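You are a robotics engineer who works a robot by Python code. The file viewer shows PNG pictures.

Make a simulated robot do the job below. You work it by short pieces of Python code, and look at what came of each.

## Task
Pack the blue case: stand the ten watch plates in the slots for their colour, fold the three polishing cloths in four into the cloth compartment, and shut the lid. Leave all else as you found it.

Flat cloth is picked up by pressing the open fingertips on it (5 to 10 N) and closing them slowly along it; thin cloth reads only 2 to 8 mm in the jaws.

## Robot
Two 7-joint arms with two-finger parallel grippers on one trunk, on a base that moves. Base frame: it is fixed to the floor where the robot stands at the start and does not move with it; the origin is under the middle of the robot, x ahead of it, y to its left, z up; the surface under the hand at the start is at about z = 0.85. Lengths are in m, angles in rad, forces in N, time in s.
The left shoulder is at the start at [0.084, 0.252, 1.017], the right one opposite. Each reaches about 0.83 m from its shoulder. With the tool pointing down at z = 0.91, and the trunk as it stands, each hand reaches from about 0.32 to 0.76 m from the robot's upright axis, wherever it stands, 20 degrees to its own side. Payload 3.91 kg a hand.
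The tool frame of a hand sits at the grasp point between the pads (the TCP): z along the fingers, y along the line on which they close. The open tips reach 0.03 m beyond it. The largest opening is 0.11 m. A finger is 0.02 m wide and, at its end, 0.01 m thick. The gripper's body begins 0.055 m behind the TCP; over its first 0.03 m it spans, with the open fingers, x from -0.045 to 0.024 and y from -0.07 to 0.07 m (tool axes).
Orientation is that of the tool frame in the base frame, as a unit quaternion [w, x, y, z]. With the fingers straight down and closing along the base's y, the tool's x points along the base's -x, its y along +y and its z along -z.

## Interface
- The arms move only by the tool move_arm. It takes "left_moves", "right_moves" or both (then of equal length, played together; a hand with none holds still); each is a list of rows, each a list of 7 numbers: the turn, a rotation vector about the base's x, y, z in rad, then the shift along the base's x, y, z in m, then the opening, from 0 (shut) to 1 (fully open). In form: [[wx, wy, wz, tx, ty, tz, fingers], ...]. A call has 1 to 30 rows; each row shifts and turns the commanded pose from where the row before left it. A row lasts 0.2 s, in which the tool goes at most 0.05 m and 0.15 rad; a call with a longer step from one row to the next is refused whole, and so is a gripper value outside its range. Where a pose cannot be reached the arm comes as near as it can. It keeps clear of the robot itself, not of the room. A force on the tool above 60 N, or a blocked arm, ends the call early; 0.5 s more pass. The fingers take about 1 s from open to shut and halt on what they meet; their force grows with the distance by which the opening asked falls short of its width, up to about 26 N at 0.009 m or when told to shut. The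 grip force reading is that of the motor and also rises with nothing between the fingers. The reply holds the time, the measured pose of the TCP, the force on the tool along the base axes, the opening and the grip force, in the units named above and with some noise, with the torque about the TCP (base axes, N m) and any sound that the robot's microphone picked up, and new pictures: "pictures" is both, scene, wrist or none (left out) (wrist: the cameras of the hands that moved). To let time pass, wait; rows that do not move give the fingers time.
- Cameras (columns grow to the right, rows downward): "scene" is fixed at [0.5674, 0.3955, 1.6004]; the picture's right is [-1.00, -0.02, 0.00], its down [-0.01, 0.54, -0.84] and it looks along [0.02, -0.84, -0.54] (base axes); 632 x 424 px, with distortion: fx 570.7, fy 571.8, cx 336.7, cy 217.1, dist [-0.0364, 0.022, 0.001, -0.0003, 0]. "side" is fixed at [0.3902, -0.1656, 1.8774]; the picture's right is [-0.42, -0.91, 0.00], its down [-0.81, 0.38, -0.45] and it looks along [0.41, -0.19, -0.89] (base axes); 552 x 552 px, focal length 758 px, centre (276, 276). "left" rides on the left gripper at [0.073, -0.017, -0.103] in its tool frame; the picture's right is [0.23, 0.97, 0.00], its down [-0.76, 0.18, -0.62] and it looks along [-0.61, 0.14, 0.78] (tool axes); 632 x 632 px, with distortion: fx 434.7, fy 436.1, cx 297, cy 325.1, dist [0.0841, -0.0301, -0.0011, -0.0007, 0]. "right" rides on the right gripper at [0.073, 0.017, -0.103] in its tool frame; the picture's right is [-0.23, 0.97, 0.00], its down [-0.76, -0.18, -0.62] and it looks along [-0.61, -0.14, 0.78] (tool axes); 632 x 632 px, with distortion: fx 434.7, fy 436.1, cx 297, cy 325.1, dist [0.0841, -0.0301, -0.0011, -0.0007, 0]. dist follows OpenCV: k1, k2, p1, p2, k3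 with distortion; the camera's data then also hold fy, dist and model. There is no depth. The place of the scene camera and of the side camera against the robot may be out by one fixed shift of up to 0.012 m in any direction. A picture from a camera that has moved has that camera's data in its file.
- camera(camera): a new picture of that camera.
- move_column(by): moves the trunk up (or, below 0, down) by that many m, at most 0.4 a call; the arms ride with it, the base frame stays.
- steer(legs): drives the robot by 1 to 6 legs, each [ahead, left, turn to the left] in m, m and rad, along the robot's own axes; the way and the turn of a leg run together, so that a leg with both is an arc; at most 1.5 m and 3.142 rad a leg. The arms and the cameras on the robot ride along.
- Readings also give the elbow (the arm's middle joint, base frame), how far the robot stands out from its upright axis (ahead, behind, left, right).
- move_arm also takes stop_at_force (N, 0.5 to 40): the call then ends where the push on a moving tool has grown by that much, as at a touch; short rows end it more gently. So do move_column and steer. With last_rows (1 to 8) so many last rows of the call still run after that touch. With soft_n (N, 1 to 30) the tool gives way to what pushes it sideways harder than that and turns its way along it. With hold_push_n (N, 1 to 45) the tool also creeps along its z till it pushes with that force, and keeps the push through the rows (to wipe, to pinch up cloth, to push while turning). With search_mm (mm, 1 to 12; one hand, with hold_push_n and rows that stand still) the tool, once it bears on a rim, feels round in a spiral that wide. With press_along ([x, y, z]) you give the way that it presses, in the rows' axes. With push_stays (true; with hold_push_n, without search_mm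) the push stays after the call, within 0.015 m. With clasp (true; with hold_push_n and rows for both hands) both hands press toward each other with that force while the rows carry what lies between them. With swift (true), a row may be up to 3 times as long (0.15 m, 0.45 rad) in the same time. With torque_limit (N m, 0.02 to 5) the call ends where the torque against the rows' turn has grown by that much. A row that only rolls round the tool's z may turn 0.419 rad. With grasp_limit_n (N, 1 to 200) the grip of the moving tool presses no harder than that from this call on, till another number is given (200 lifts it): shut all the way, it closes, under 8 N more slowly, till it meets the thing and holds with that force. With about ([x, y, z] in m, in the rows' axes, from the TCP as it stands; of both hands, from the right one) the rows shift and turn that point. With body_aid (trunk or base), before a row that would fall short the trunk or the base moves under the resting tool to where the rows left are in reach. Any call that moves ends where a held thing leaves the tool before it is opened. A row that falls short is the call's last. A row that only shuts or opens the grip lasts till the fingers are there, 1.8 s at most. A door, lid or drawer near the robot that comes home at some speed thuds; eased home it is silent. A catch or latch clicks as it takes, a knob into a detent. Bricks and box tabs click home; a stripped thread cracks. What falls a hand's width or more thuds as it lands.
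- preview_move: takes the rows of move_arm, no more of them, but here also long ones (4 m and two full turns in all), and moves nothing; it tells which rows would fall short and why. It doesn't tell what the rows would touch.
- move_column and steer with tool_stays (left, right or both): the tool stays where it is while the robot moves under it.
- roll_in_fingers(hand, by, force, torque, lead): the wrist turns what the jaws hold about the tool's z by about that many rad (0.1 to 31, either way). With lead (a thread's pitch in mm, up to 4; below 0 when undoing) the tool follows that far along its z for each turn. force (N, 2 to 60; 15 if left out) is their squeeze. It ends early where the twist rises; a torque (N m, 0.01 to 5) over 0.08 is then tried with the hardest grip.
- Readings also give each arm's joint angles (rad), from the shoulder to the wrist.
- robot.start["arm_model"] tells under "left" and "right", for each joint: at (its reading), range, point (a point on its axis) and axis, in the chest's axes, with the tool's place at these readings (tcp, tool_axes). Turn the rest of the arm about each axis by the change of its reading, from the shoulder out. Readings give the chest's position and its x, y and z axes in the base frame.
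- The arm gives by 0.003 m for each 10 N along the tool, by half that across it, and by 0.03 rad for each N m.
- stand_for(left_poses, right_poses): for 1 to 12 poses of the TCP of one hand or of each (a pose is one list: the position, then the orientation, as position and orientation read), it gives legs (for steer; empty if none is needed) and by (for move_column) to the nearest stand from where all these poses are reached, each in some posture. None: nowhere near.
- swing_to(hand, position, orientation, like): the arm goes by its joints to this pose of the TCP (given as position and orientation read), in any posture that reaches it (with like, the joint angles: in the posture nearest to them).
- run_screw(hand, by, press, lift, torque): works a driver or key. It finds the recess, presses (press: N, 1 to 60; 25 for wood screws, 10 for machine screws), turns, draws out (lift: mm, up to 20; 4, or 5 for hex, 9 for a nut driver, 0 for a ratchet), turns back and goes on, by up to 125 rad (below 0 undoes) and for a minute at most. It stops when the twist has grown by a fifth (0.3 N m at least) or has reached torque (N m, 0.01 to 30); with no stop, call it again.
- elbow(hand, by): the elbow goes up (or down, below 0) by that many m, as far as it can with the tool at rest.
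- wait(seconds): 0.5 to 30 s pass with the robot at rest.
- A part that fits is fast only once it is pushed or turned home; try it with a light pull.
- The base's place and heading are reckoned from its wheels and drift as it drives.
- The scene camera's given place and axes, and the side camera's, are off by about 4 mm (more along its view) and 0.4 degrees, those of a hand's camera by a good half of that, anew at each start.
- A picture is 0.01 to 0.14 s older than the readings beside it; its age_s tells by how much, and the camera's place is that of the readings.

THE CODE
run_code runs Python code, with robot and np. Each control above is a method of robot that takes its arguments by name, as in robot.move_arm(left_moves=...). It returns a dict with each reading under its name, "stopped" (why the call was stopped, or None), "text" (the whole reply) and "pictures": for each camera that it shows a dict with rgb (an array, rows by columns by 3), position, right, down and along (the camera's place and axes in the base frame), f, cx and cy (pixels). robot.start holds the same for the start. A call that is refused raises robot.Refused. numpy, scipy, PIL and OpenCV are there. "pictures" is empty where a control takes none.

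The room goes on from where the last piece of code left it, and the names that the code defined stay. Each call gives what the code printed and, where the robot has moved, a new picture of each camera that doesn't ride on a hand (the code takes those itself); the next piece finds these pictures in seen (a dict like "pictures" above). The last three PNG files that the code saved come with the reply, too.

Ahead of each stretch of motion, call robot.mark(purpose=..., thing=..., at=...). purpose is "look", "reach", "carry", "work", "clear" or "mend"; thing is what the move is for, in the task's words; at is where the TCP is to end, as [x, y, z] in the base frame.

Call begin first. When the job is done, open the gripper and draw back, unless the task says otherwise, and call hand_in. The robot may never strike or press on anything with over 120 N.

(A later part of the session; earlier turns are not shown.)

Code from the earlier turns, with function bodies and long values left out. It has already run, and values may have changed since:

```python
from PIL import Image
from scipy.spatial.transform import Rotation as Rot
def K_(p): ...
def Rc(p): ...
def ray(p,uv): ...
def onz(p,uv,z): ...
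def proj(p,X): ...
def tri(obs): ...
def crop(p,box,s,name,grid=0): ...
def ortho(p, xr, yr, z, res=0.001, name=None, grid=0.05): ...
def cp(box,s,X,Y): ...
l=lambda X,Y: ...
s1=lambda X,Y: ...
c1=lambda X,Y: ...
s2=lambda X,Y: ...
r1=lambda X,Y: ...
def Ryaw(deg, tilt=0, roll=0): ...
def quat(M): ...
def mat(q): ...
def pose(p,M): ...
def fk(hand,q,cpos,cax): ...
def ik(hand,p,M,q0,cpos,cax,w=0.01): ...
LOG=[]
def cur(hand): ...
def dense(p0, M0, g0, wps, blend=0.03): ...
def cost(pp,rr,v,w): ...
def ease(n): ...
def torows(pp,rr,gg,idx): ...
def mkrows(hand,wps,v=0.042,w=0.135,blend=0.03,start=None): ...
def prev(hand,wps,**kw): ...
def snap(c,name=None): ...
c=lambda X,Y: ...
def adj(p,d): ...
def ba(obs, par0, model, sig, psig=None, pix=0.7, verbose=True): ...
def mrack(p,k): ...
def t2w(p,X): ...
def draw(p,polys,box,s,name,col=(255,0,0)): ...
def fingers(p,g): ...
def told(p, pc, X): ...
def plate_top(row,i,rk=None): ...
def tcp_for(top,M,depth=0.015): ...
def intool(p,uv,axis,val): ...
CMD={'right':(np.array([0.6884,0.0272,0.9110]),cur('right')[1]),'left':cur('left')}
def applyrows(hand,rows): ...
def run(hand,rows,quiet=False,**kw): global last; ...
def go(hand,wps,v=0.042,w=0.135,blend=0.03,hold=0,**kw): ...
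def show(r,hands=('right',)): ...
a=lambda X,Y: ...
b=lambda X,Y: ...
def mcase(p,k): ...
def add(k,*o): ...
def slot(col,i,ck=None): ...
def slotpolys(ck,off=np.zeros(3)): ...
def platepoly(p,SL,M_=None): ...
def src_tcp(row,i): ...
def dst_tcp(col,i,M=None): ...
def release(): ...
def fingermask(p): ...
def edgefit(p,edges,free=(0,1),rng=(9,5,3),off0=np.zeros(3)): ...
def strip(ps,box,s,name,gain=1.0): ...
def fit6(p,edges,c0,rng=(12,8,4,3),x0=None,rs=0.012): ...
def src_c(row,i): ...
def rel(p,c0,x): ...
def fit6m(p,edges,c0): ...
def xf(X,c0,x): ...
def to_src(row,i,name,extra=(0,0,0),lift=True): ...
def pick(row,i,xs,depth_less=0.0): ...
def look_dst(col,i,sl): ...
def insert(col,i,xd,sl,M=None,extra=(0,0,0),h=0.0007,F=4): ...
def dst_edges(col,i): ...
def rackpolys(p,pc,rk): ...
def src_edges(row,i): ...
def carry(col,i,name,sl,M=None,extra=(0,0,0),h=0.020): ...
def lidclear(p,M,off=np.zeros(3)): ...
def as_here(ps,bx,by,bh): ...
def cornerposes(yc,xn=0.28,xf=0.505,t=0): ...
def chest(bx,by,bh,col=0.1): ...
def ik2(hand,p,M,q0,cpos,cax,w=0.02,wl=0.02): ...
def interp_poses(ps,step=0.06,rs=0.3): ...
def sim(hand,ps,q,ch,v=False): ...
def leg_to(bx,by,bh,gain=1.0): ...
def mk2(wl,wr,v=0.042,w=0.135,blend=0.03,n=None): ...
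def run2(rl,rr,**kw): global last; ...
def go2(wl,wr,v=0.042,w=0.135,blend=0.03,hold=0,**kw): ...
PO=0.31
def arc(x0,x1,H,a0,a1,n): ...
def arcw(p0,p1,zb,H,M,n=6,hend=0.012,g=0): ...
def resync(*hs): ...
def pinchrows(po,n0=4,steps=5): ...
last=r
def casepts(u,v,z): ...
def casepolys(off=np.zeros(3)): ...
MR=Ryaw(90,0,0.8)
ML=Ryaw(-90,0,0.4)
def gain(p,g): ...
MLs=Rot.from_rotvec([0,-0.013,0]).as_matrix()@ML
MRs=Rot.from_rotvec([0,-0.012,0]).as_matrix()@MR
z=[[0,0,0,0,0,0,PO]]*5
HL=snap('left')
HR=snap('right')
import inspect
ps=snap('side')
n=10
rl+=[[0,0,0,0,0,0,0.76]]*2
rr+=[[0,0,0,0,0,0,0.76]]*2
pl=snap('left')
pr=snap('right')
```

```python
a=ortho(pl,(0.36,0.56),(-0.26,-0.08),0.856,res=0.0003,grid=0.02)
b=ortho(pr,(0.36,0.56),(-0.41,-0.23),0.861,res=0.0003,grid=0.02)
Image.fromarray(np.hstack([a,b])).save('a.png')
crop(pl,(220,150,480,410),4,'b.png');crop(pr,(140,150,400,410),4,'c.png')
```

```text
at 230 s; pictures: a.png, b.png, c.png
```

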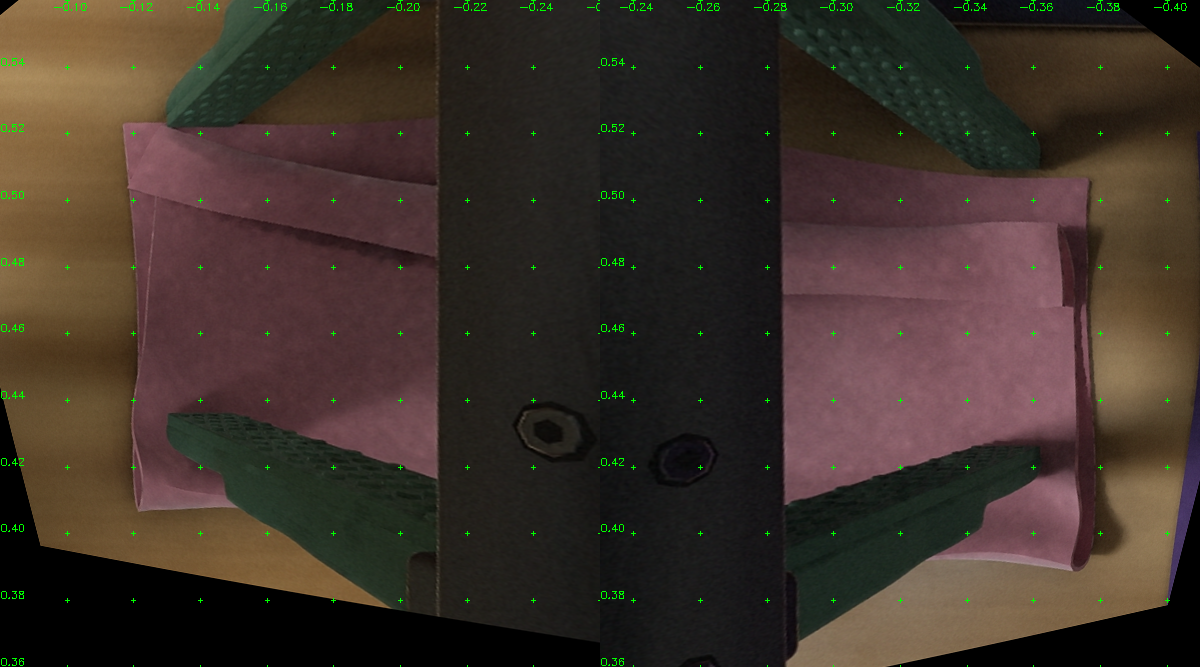

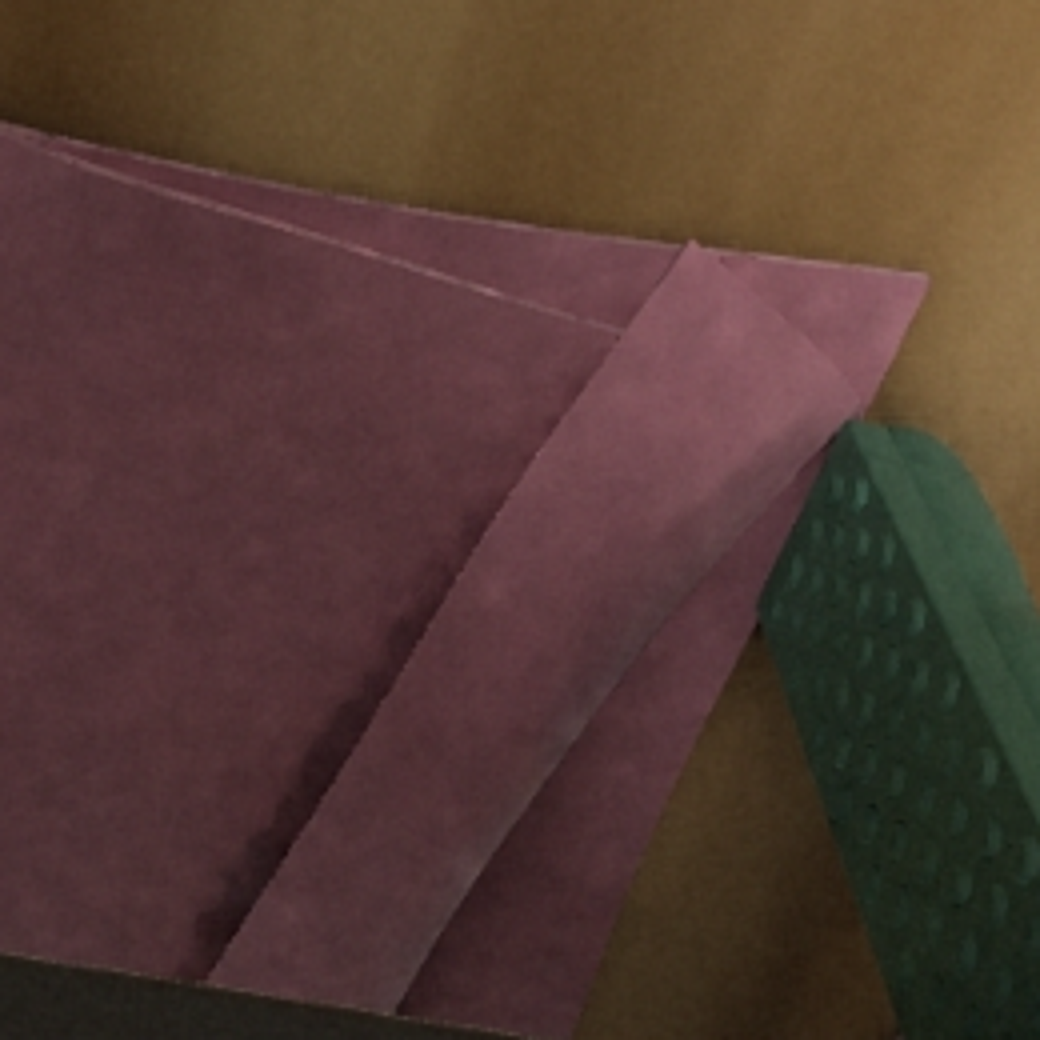

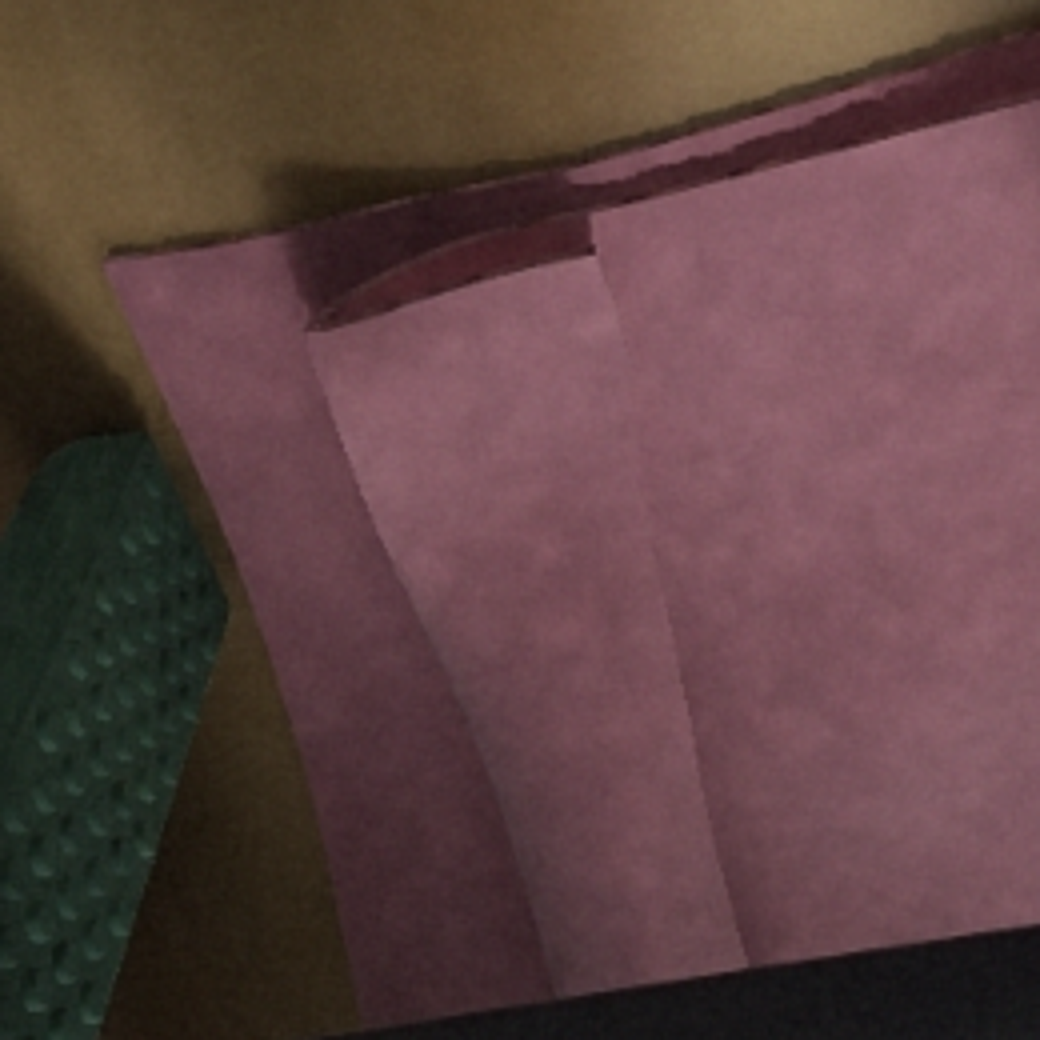

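```python
print(Rot.from_matrix(ML@Ryaw(-90).T).as_rotvec(),Rot.from_matrix(MR@Ryaw(90).T).as_rotvec())
print(Rot.from_matrix(Ryaw(-90,0,0.4)@Ryaw(-90).T).as_rotvec(),Rot.from_matrix(Ryaw(90,0,0.45)@Ryaw(90).T).as_rotvec())
for h in('left','right'): print(Rot.from_matrix(cur(h)[1]@Ryaw(-90 if h=='left' else 90).T).as_rotvec(),Rot.from_matrix(CMD[h][1]@Ryaw(-90 if h=='left' else 90).T).as_rotvec())
print(Rot.from_matrix(MLs@Ryaw(-90).T).as_rotvec(),Rot.from_matrix(MRs@Ryaw(90).T).as_rotvec())
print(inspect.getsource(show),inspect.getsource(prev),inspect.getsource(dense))
```

```text
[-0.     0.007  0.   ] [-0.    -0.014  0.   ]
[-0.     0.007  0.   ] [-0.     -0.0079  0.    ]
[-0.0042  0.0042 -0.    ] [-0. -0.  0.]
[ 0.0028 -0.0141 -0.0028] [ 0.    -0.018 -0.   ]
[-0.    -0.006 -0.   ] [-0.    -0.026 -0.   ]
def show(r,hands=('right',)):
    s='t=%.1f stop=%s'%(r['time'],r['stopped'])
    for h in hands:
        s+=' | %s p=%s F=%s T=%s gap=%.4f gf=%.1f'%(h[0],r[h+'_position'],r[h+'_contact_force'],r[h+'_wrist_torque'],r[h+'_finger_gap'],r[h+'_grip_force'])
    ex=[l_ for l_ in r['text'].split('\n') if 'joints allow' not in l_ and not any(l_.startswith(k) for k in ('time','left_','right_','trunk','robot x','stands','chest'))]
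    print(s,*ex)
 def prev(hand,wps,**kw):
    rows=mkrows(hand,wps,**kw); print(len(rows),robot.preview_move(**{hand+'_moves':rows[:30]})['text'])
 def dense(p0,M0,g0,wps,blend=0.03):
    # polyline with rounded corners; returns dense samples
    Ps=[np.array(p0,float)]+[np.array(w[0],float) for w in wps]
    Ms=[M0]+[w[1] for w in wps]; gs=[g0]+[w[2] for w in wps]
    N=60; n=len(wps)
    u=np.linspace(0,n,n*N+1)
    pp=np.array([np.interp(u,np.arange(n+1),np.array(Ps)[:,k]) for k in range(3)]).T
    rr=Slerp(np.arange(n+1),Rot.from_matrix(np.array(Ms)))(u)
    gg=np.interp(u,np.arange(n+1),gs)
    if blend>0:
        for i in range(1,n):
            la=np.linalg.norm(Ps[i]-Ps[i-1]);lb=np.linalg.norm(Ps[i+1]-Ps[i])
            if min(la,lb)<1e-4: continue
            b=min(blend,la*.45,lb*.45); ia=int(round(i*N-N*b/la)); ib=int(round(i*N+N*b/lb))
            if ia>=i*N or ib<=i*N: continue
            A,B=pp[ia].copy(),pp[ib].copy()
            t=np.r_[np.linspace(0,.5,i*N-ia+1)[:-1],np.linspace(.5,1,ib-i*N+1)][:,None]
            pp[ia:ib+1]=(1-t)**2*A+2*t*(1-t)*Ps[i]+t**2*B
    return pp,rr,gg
at 230 s; pictures: none, as the robot has not moved
```

```python
MRb=Rot.from_rotvec([0,-0.010,0]).as_matrix()@Ryaw(90)
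robot.mark(purpose='mend',thing='pink polishing cloth',at=[0.419,-0.352,0.889])
r=go2([([0.478,-0.1416,0.897],ML,0.76),([0.450,-0.143,0.900],ML,0.45),([0.4355,-0.144,0.897],ML,PO),([0.4355,-0.144,0.888],ML,PO)],
      [([0.467,-0.352,0.904],MRb,0.76),([0.435,-0.351,0.907],MRb,0.45),([0.419,-0.350,0.904],MRb,PO),([0.419,-0.350,0.894],MRb,PO)],v=0.02,blend=0.008,hold=1)
pl=snap('left');pr=snap('right')
a=ortho(pl,(0.36,0.56),(-0.26,-0.08),0.856,res=0.0003,grid=0.02)
b=ortho(pr,(0.36,0.56),(-0.41,-0.23),0.861,res=0.0003,grid=0.02)
Image.fromarray(np.hstack([a,b])).save('a.png')
```

```text
t=231.0 stop=None | l p=[0.436, -0.1443, 0.8888] F=[0.0, 0.1, 5.8] T=[-0.08, 0.16, 0.01] gap=0.0346 gf=0.0 | r p=[0.4185, -0.3501, 0.8911] F=[0.4, 0.0, 0.0] T=[0.0, 0.06, 0.0] gap=0.0346 gf=0.1
at 231 s; pictures: scene, side, a.png
```

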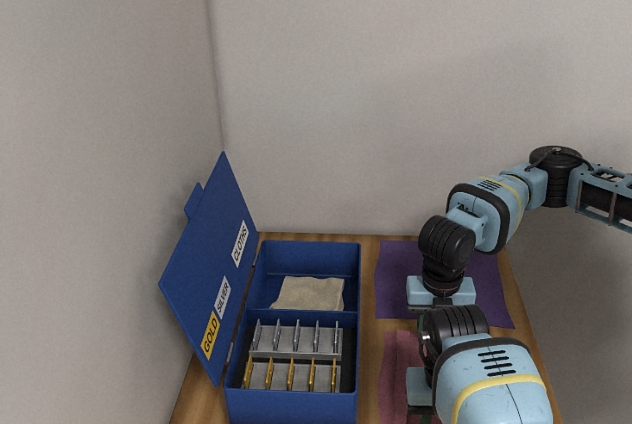

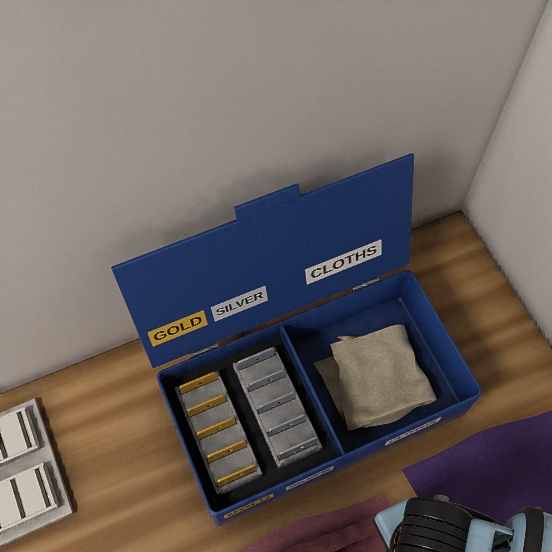

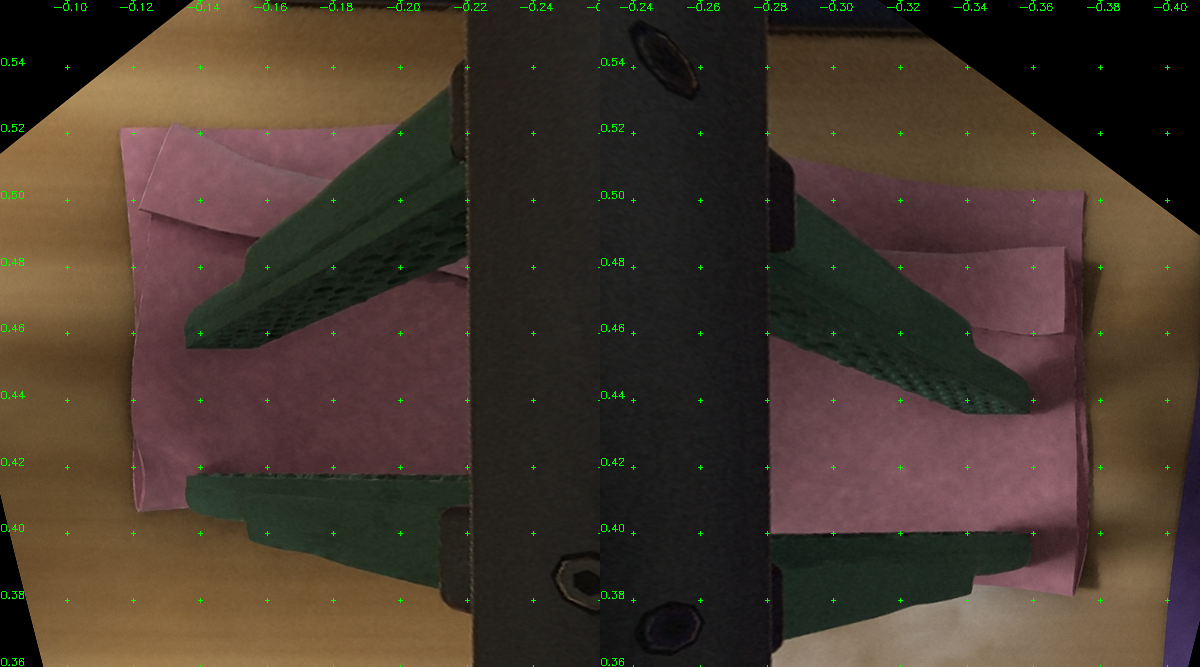

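```python
r=run2([[0,0,0,0,0,0,PO]]*5,[[0,0,0,0,0,0,PO]]*5,hold_push_n=9)
pl=snap('left');pr=snap('right')
Image.fromarray(np.hstack([pl['rgb'],pr['rgb']])).save('a.png')
```

```text
t=232.4 stop=None | l p=[0.4355, -0.144, 0.8872] F=[0.5, 0.2, 9.1] T=[-0.02, 0.2, 0.01] gap=0.0346 gf=0.0 | r p=[0.4187, -0.3502, 0.8882] F=[-1.4, -0.4, 9.9] T=[-0.09, 0.12, -0.01] gap=0.0346 gf=0.1
at 232 s; pictures: scene, side, a.png
```

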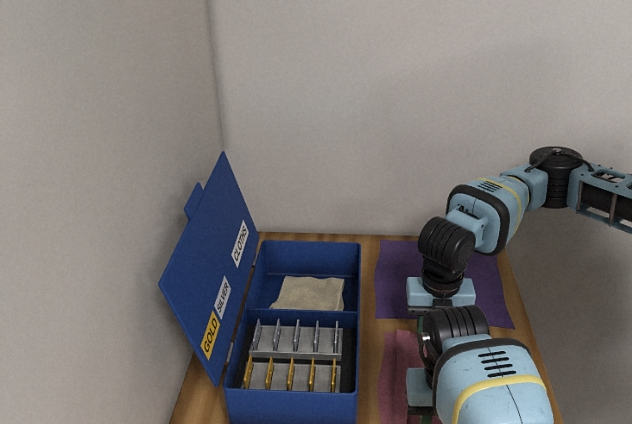

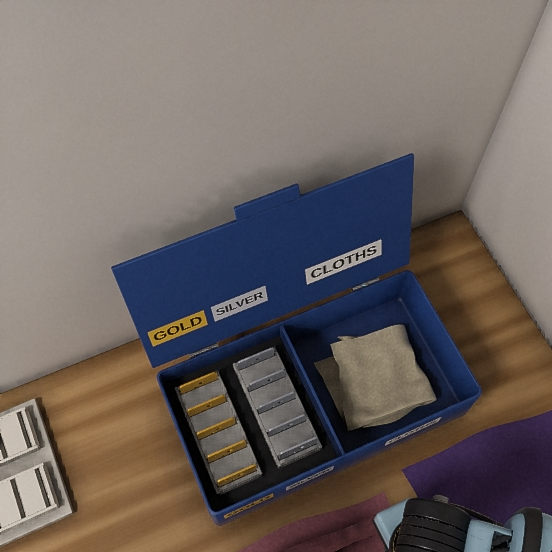

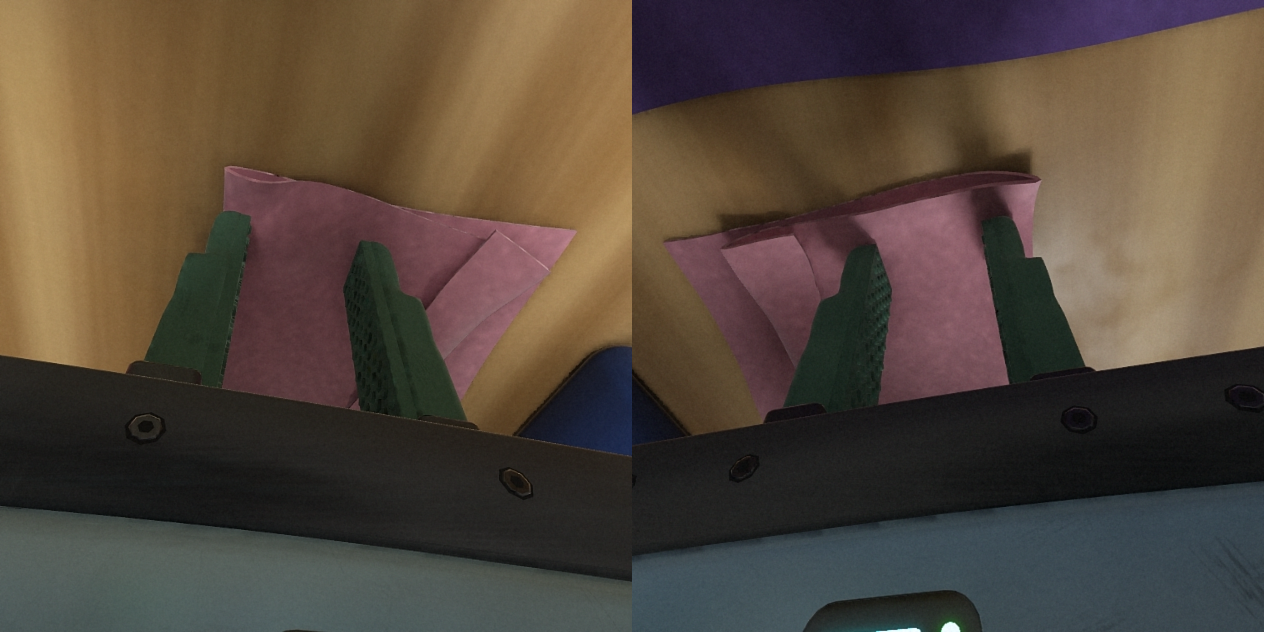

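```python
rl=[[0,0.04,0,0.0012,0,-0.0009,PO]]*2+[[0,0,0,0,0,0,PO]]*3
rr=[[0,0,0,0,0,0,PO]]*5
r=run2(rl,rr,hold_push_n=9)
pl=snap('left')
crop(pl,(180,130,480,410),3,'a.png')
```

```text
t=233.9 stop=None | l p=[0.4371, -0.1439, 0.8834] F=[-1.2, 0.2, 8.4] T=[0.05, -0.14, 0.01] gap=0.0342 gf=0.1 | r p=[0.4185, -0.3502, 0.8882] F=[0.7, -0.7, 9.5] T=[-0.1, 0.1, 0.01] gap=0.0346 gf=0.0
at 234 s; pictures: scene, side, a.png
```

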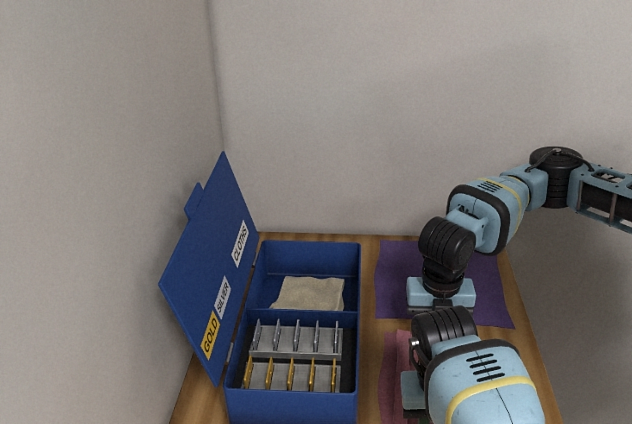

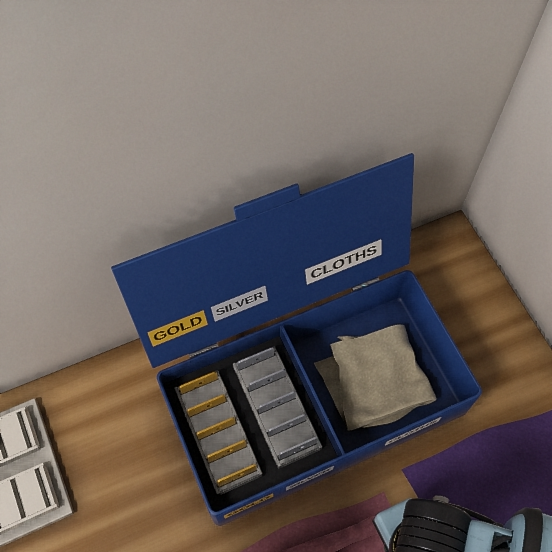

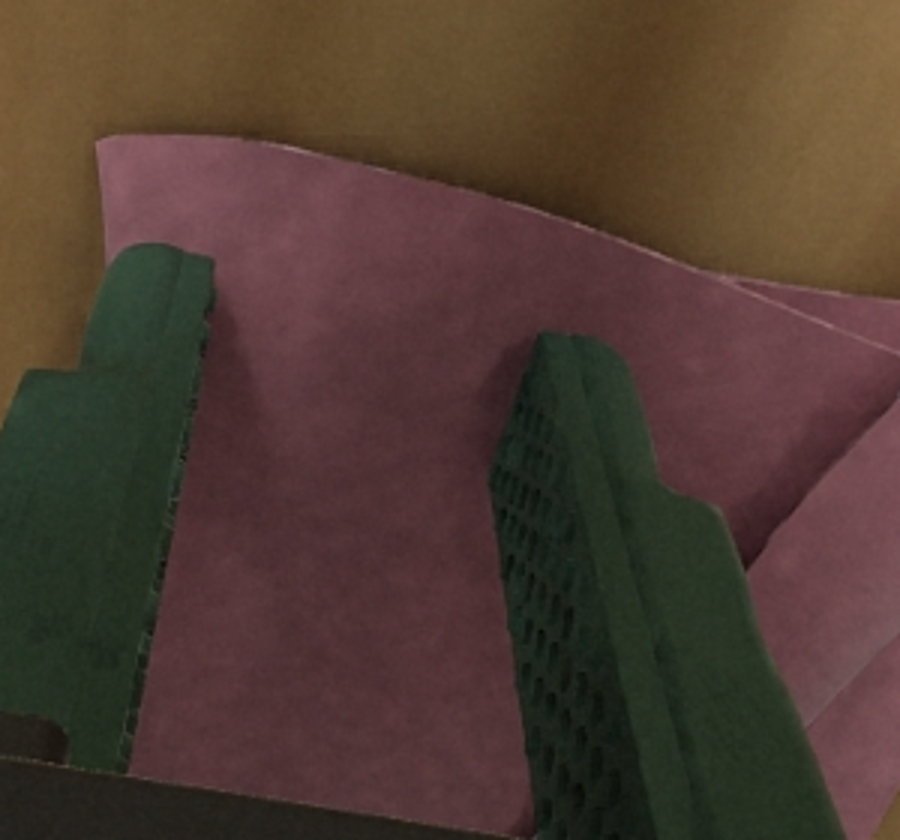

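```python
rl=[[0,-0.036,0,-0.0011,0,-0.0007,PO]]*2+[[0,0,0,0,0,0,PO]]*2
rr=[[0,0,0,0,0,0,PO]]*4
r=run2(rl,rr,hold_push_n=9)
for h in('left','right'): print(Rot.from_matrix(cur(h)[1]@Ryaw(-90 if h=='left' else 90).T).as_rotvec())
```

```text
t=234.9 stop=None | l p=[0.435, -0.1439, 0.882] F=[-0.5, 0.7, 8.5] T=[0.06, 0.01, 0.02] gap=0.0342 gf=0.1 | r p=[0.4185, -0.3502, 0.8882] F=[0.1, -1.0, 9.4] T=[-0.1, 0.08, 0.01] gap=0.0346 gf=0.0
[-0.      0.0141  0.0014]
[-0.     -0.0141 -0.0028]
at 235 s; pictures: scene, side
```

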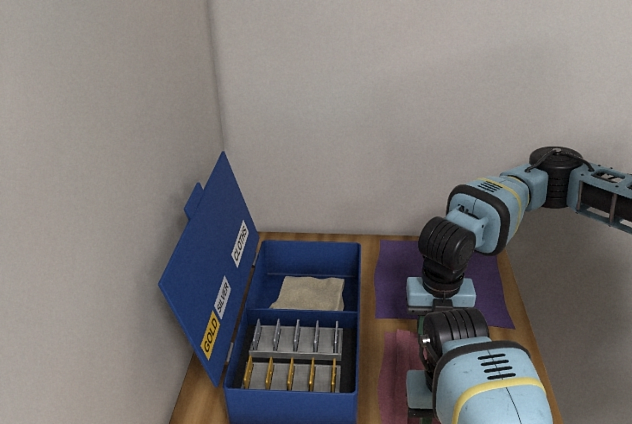

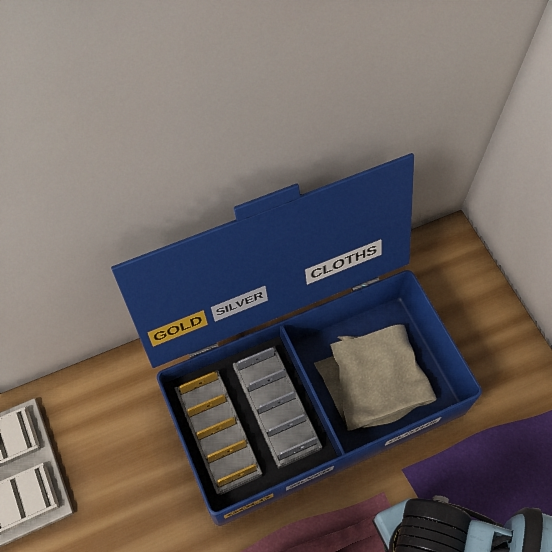

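```python
cl=[[0,0,0,0,0,0,g] for g in (0.23,0.15,0.07,0.0)]
r=run2(cl,[list(c_) for c_ in cl],hold_push_n=9)
pl=snap('left');pr=snap('right')
Image.fromarray(np.hstack([pl['rgb'],pr['rgb']])).save('a.png')
a=ortho(pl,(0.36,0.56),(-0.26,-0.08),0.856,res=0.0003,grid=0.02)
b=ortho(pr,(0.36,0.56),(-0.41,-0.23),0.861,res=0.0003,grid=0.02)
Image.fromarray(np.hstack([a,b])).save('b.png')
```

```text
t=241.3 stop=None | l p=[0.4348, -0.1444, 0.882] F=[-0.2, 0.2, 8.2] T=[0.02, 0.06, 0.01] gap=0.0083 gf=3.0 | r p=[0.4195, -0.3501, 0.8885] F=[1.0, 0.7, 9.5] T=[0.02, 0.03, -0.01] gap=0.0077 gf=3.0
at 241 s; pictures: scene, side, a.png, b.png
```

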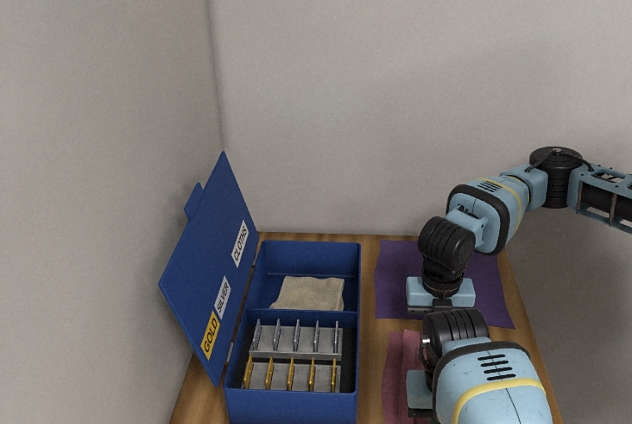

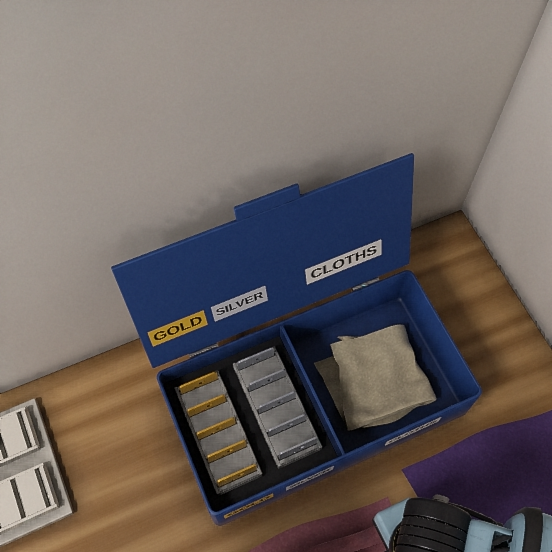

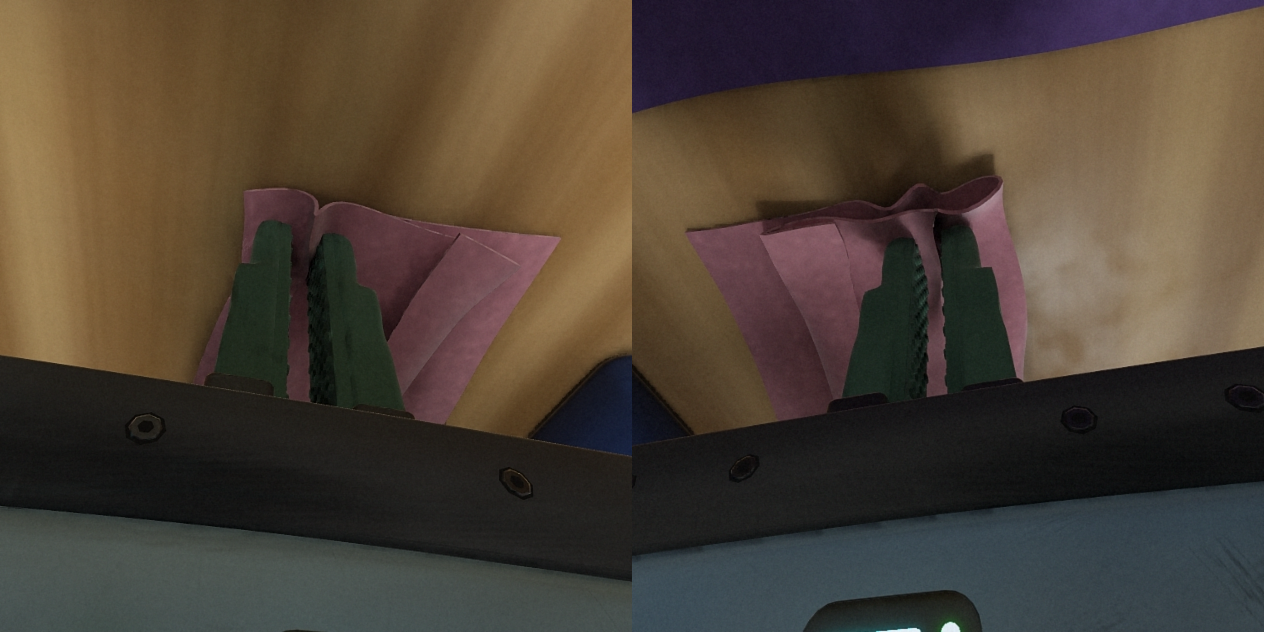

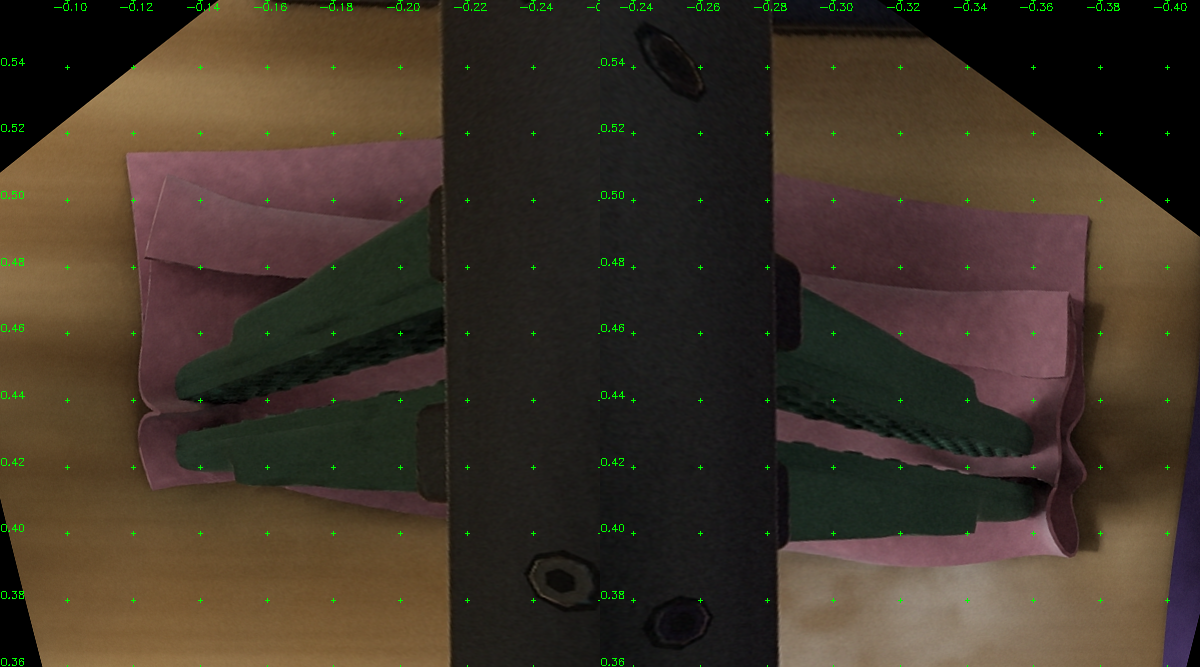

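```python
for r_ in LOG[-45:]:
    print(r_['time'],r_['left_finger_gap'],r_['left_grip_force'],r_['right_finger_gap'],r_['right_grip_force'],r_['right_position'],r_['right_contact_force'])
print(last['text'])
```

```text
139.1 0.0026 5.1 0.0026 21.9 [0.3864, -0.0548, 0.9534] [-0.3, 1.0, -0.2]
141.1 0.0026 5.0 0.0026 21.7 [0.4739, -0.0639, 0.8971] [0.3, 2.0, 3.2]
142.2 0.0026 5.0 0.0026 22.2 [0.4499, -0.0644, 0.9212] [0.0, 1.0, -0.4]
143.9 0.0026 5.4 0.0026 21.9 [0.3916, -0.063, 0.9703] [-0.2, 0.7, -0.3]
145.8 0.0026 5.4 0.0026 21.4 [0.4613, -0.0641, 0.9073] [0.0, 1.2, 0.0]
148.2 0.033 0.0 0.033 0.0 [0.4833, -0.0642, 0.9814] [0.2, 0.3, -0.2]
151.3 0.033 0.1 0.033 0.1 [0.4449, -0.0638, 0.9215] [0.1, 0.0, 0.0]
152.4 0.033 0.1 0.033 0.0 [0.4462, -0.0641, 0.8933] [0.1, 0.1, -0.2]
153.5 0.033 0.0 0.033 0.4 [0.4459, -0.064, 0.8895] [-0.8, 0.0, 8.3]
160.5 0.033 0.1 0.0026 7.4 [0.4456, -0.0641, 0.8894] [-0.1, -1.0, 7.9]
162.0 0.033 0.0 0.0026 7.1 [0.4485, -0.02, 0.934] [0.1, 0.1, 0.0]
163.5 0.033 0.0 0.0026 7.4 [0.4433, -0.0661, 0.8985] [0.7, 0.0, 5.7]
165.1 0.033 0.1 0.0461 0.1 [0.4432, -0.0665, 0.8993] [0.0, 0.2, -0.1]
165.6 0.033 0.1 0.0461 0.1 [0.443, -0.0579, 0.8909] [0.3, 0.0, -0.2]
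166.7 0.033 0.0 0.0461 0.0 [0.4429, -0.0582, 0.889] [-0.3, 0.4, 9.9]
173.1 0.033 0.1 0.0038 4.6 [0.4428, -0.0577, 0.8891] [-0.1, 1.3, 7.5]
174.7 0.033 0.1 0.0035 3.0 [0.4475, -0.0013, 0.945] [0.0, -0.1, -0.5]
175.9 0.033 0.1 0.0035 3.6 [0.4494, 0.0393, 0.9601] [0.3, 0.2, -0.2]
177.8 0.033 0.0 0.0035 3.4 [0.4505, 0.0957, 0.9082] [0.0, -0.1, -0.2]
180.8 0.033 0.0 0.033 0.0 [0.4486, 0.0952, 0.9717] [0.2, 0.3, -0.2]
182.1 0.033 0.0 0.0362 0.0 [0.453, 0.0483, 0.899] [0.3, -0.2, 0.3]
183.8 0.033 0.1 0.0355 0.2 [0.453, 0.0491, 0.891] [1.4, -0.1, 9.7]
185.0 0.033 0.1 0.0358 1.1 [0.453, 0.0463, 0.89] [-0.1, 0.1, 7.8]
187.3 0.033 0.1 0.0038 25.6 [0.4531, 0.0466, 0.8904] [-0.4, -1.1, 9.9]
188.7 0.033 0.1 0.0035 25.6 [0.4527, 0.0572, 0.9287] [0.0, 0.0, -0.1]
191.1 0.033 0.0 0.0035 26.0 [0.4531, 0.0294, 1.0282] [0.1, 0.1, -0.6]
193.7 0.033 0.1 0.0035 25.9 [0.4694, -0.1401, 1.0985] [0.3, 0.2, -0.4]
200.2 0.033 0.1 0.0035 26.3 [0.6354, -0.3779, 1.0032] [0.2, 0.2, -0.3]
202.8 0.033 0.0 0.0035 26.2 [0.637, -0.4693, 0.9119] [0.3, 0.3, 0.1]
205.5 0.033 0.1 0.033 0.1 [0.5593, -0.4298, 1.0499] [0.7, 0.2, -0.2]
208.0 0.033 0.1 0.033 0.1 [0.2928, -0.3374, 0.9498] [0.3, 0.1, 0.1]
209.3 0.033 0.1 0.033 0.0 [0.2777, -0.3423, 0.8937] [0.5, 0.0, 0.0]
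210.4 0.0326 0.1 0.033 0.1 [0.2776, -0.3423, 0.8858] [0.1, -1.9, 10.5]
217.1 0.0026 16.3 0.0051 1.6 [0.2778, -0.3416, 0.8857] [0.5, 1.2, 6.4]
219.6 0.0026 16.2 0.0026 25.9 [0.3844, -0.3463, 0.9684] [0.4, 0.5, 0.0]
221.2 0.0026 16.0 0.0026 26.3 [0.4557, -0.3523, 0.9057] [0.5, 1.2, 0.1]
223.6 0.0342 0.1 0.0333 0.0 [0.4681, -0.3532, 0.9815] [0.4, 0.0, -0.2]
225.0 0.0342 0.1 0.0333 0.0 [0.4437, -0.3528, 0.8967] [0.5, 0.0, -0.2]
226.3 0.0342 0.7 0.0333 0.1 [0.4439, -0.3528, 0.8892] [0.4, -0.4, 6.0]
229.6 0.0838 0.4 0.0832 0.1 [0.4686, -0.3521, 0.8891] [1.4, 0.1, 6.2]
231.0 0.0346 0.0 0.0346 0.1 [0.4185, -0.3501, 0.8911] [0.4, 0.0, 0.0]
232.4 0.0346 0.0 0.0346 0.1 [0.4187, -0.3502, 0.8882] [-1.4, -0.4, 9.9]
233.9 0.0342 0.1 0.0346 0.0 [0.4185, -0.3502, 0.8882] [0.7, -0.7, 9.5]
234.9 0.0342 0.1 0.0346 0.0 [0.4185, -0.3502, 0.8882] [0.1, -1.0, 9.4]
241.3 0.0083 3.0 0.0077 3.0 [0.4195, -0.3501, 0.8885] [1.0, 0.7, 9.5]
time: 241.3
left_position: [0.4348, -0.1444, 0.882]
left_orientation: [-0.005, 0.707, 0.707, -0.007]
left_contact_force: [-0.2, 0.2, 8.2]
left_mean force: [-0.4, -0.29, 8.93]
left_wrist_torque: [0.02, 0.06, 0.01]
left_finger_gap: 0.0083
left_grip_force: 3.0
left_joint angles: [2.03, -0.037, -1.649, 1.278, 1.573, -1.485, -0.199]
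left_elbow: [0.3499, 0.15, 1.098]
right_position: [0.4195, -0.3501, 0.8885]
right_orientation: [0.006, -0.706, 0.708, -0.005]
right_contact_force: [1.0, 0.7, 9.5]
right_mean force: [0.92, 0.95, 9.21]
right_wrist_torque: [0.02, 0.03, -0.01]
right_finger_gap: 0.0077
right_grip_force: 3.0
right_joint angles: [1.925, 0.962, -1.491, 1.862, 1.471, -1.545, -0.728]
right_elbow: [0.1912, -0.56, 1.0849]
left joints allow a turn about the tool's z of: [2.793, -3.142]
right joints allow a turn about the tool's z of: [3.665, -2.269]
trunk travel left (down, up): [-0.377, 0.137]
robot x, y, heading: [-0.0611, -0.0369, -0.058]
stands out: [0.56, 0.3, 0.31, 0.58]
chest position: [-0.0108, -0.0388, 1.1236]
chest axes: [[0.8762, -0.0511, -0.4792], [0.058, 0.9983, -0.0004], [0.4784, -0.0274, 0.8777]]
at 241 s; pictures: none, as the robot has not moved
```

```python
for h in('left','right'): CMD[h]=(cur(h)[0]-[0,0,0.003],CMD[h][1])
robot.mark(purpose='mend',thing='pink polishing cloth',at=[0.457,-0.351,0.967])
r=run2([[0,0,0,0,0,0.002,0]]*2,[[0,0,0,0,0,0.002,0]]*2)
if r['left_finger_gap']>0.002 and r['right_finger_gap']>0.002:
    r=go2([([0.437,-0.144,0.905],ML,0),([0.448,-0.1435,0.938],ML,0),([0.463,-0.143,0.961],ML,0)],
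      [([0.423,-0.350,0.911],MRb,0),([0.438,-0.3505,0.944],MRb,0),([0.457,-0.351,0.967],MRb,0)],v=0.016,blend=0.015,hold=2)
pl=snap('left');pr=snap('right')
Image.fromarray(np.hstack([pl['rgb'],pr['rgb']])).save('a.png')
```

```text
t=242.3 stop=None | l p=[0.4359, -0.1443, 0.8821] F=[0.0, -0.3, 1.9] T=[-0.04, 0.02, 0.01] gap=0.0026 gf=17.8 | r p=[0.419, -0.3505, 0.8888] F=[0.5, 0.7, 2.0] T=[-0.04, 0.04, 0.0] gap=0.0022 gf=19.7
t=244.2 stop=None | l p=[0.4645, -0.1427, 0.9597] F=[0.1, 0.1, 0.1] T=[-0.05, 0.02, 0.01] gap=0.0022 gf=17.8 | r p=[0.4563, -0.3513, 0.9654] F=[0.2, 0.2, -0.1] T=[-0.01, 0.03, -0.01] gap=0.0022 gf=20.2
at 244 s; pictures: scene, side, a.png
```

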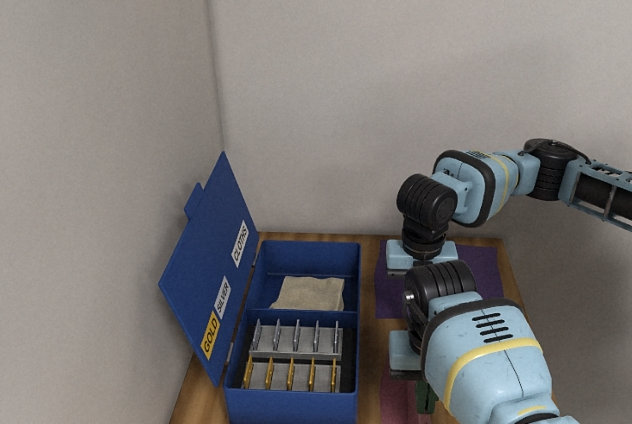

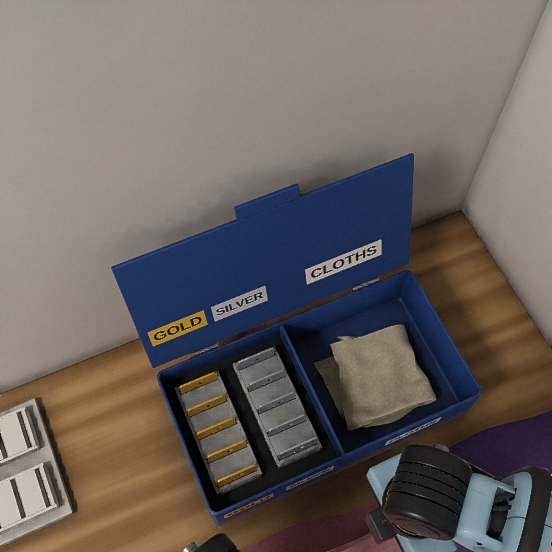

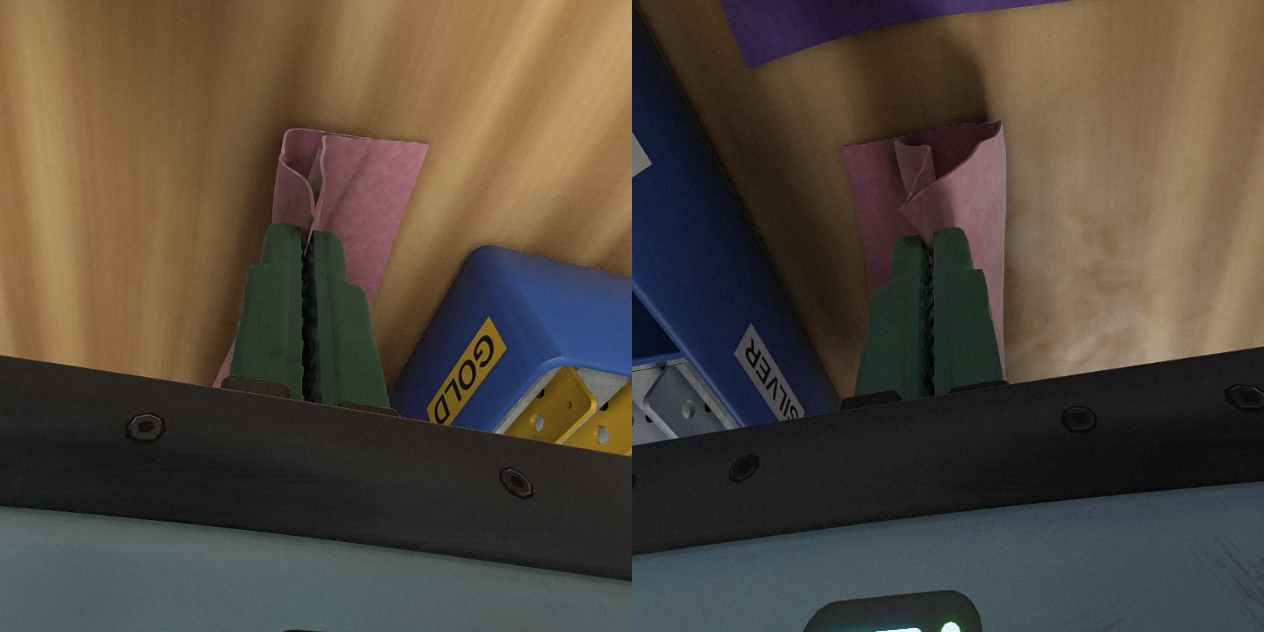

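```python
crop(gain(pl,1.5),(230,100,450,320),5,'a.png');crop(gain(pr,1.8),(190,100,410,320),5,'b.png')
pc=seen['scene'];crop(gain(pc,1.6),(360,310,480,424),7,'c.png')
```

```text
at 244 s; pictures: a.png, b.png, c.png
```

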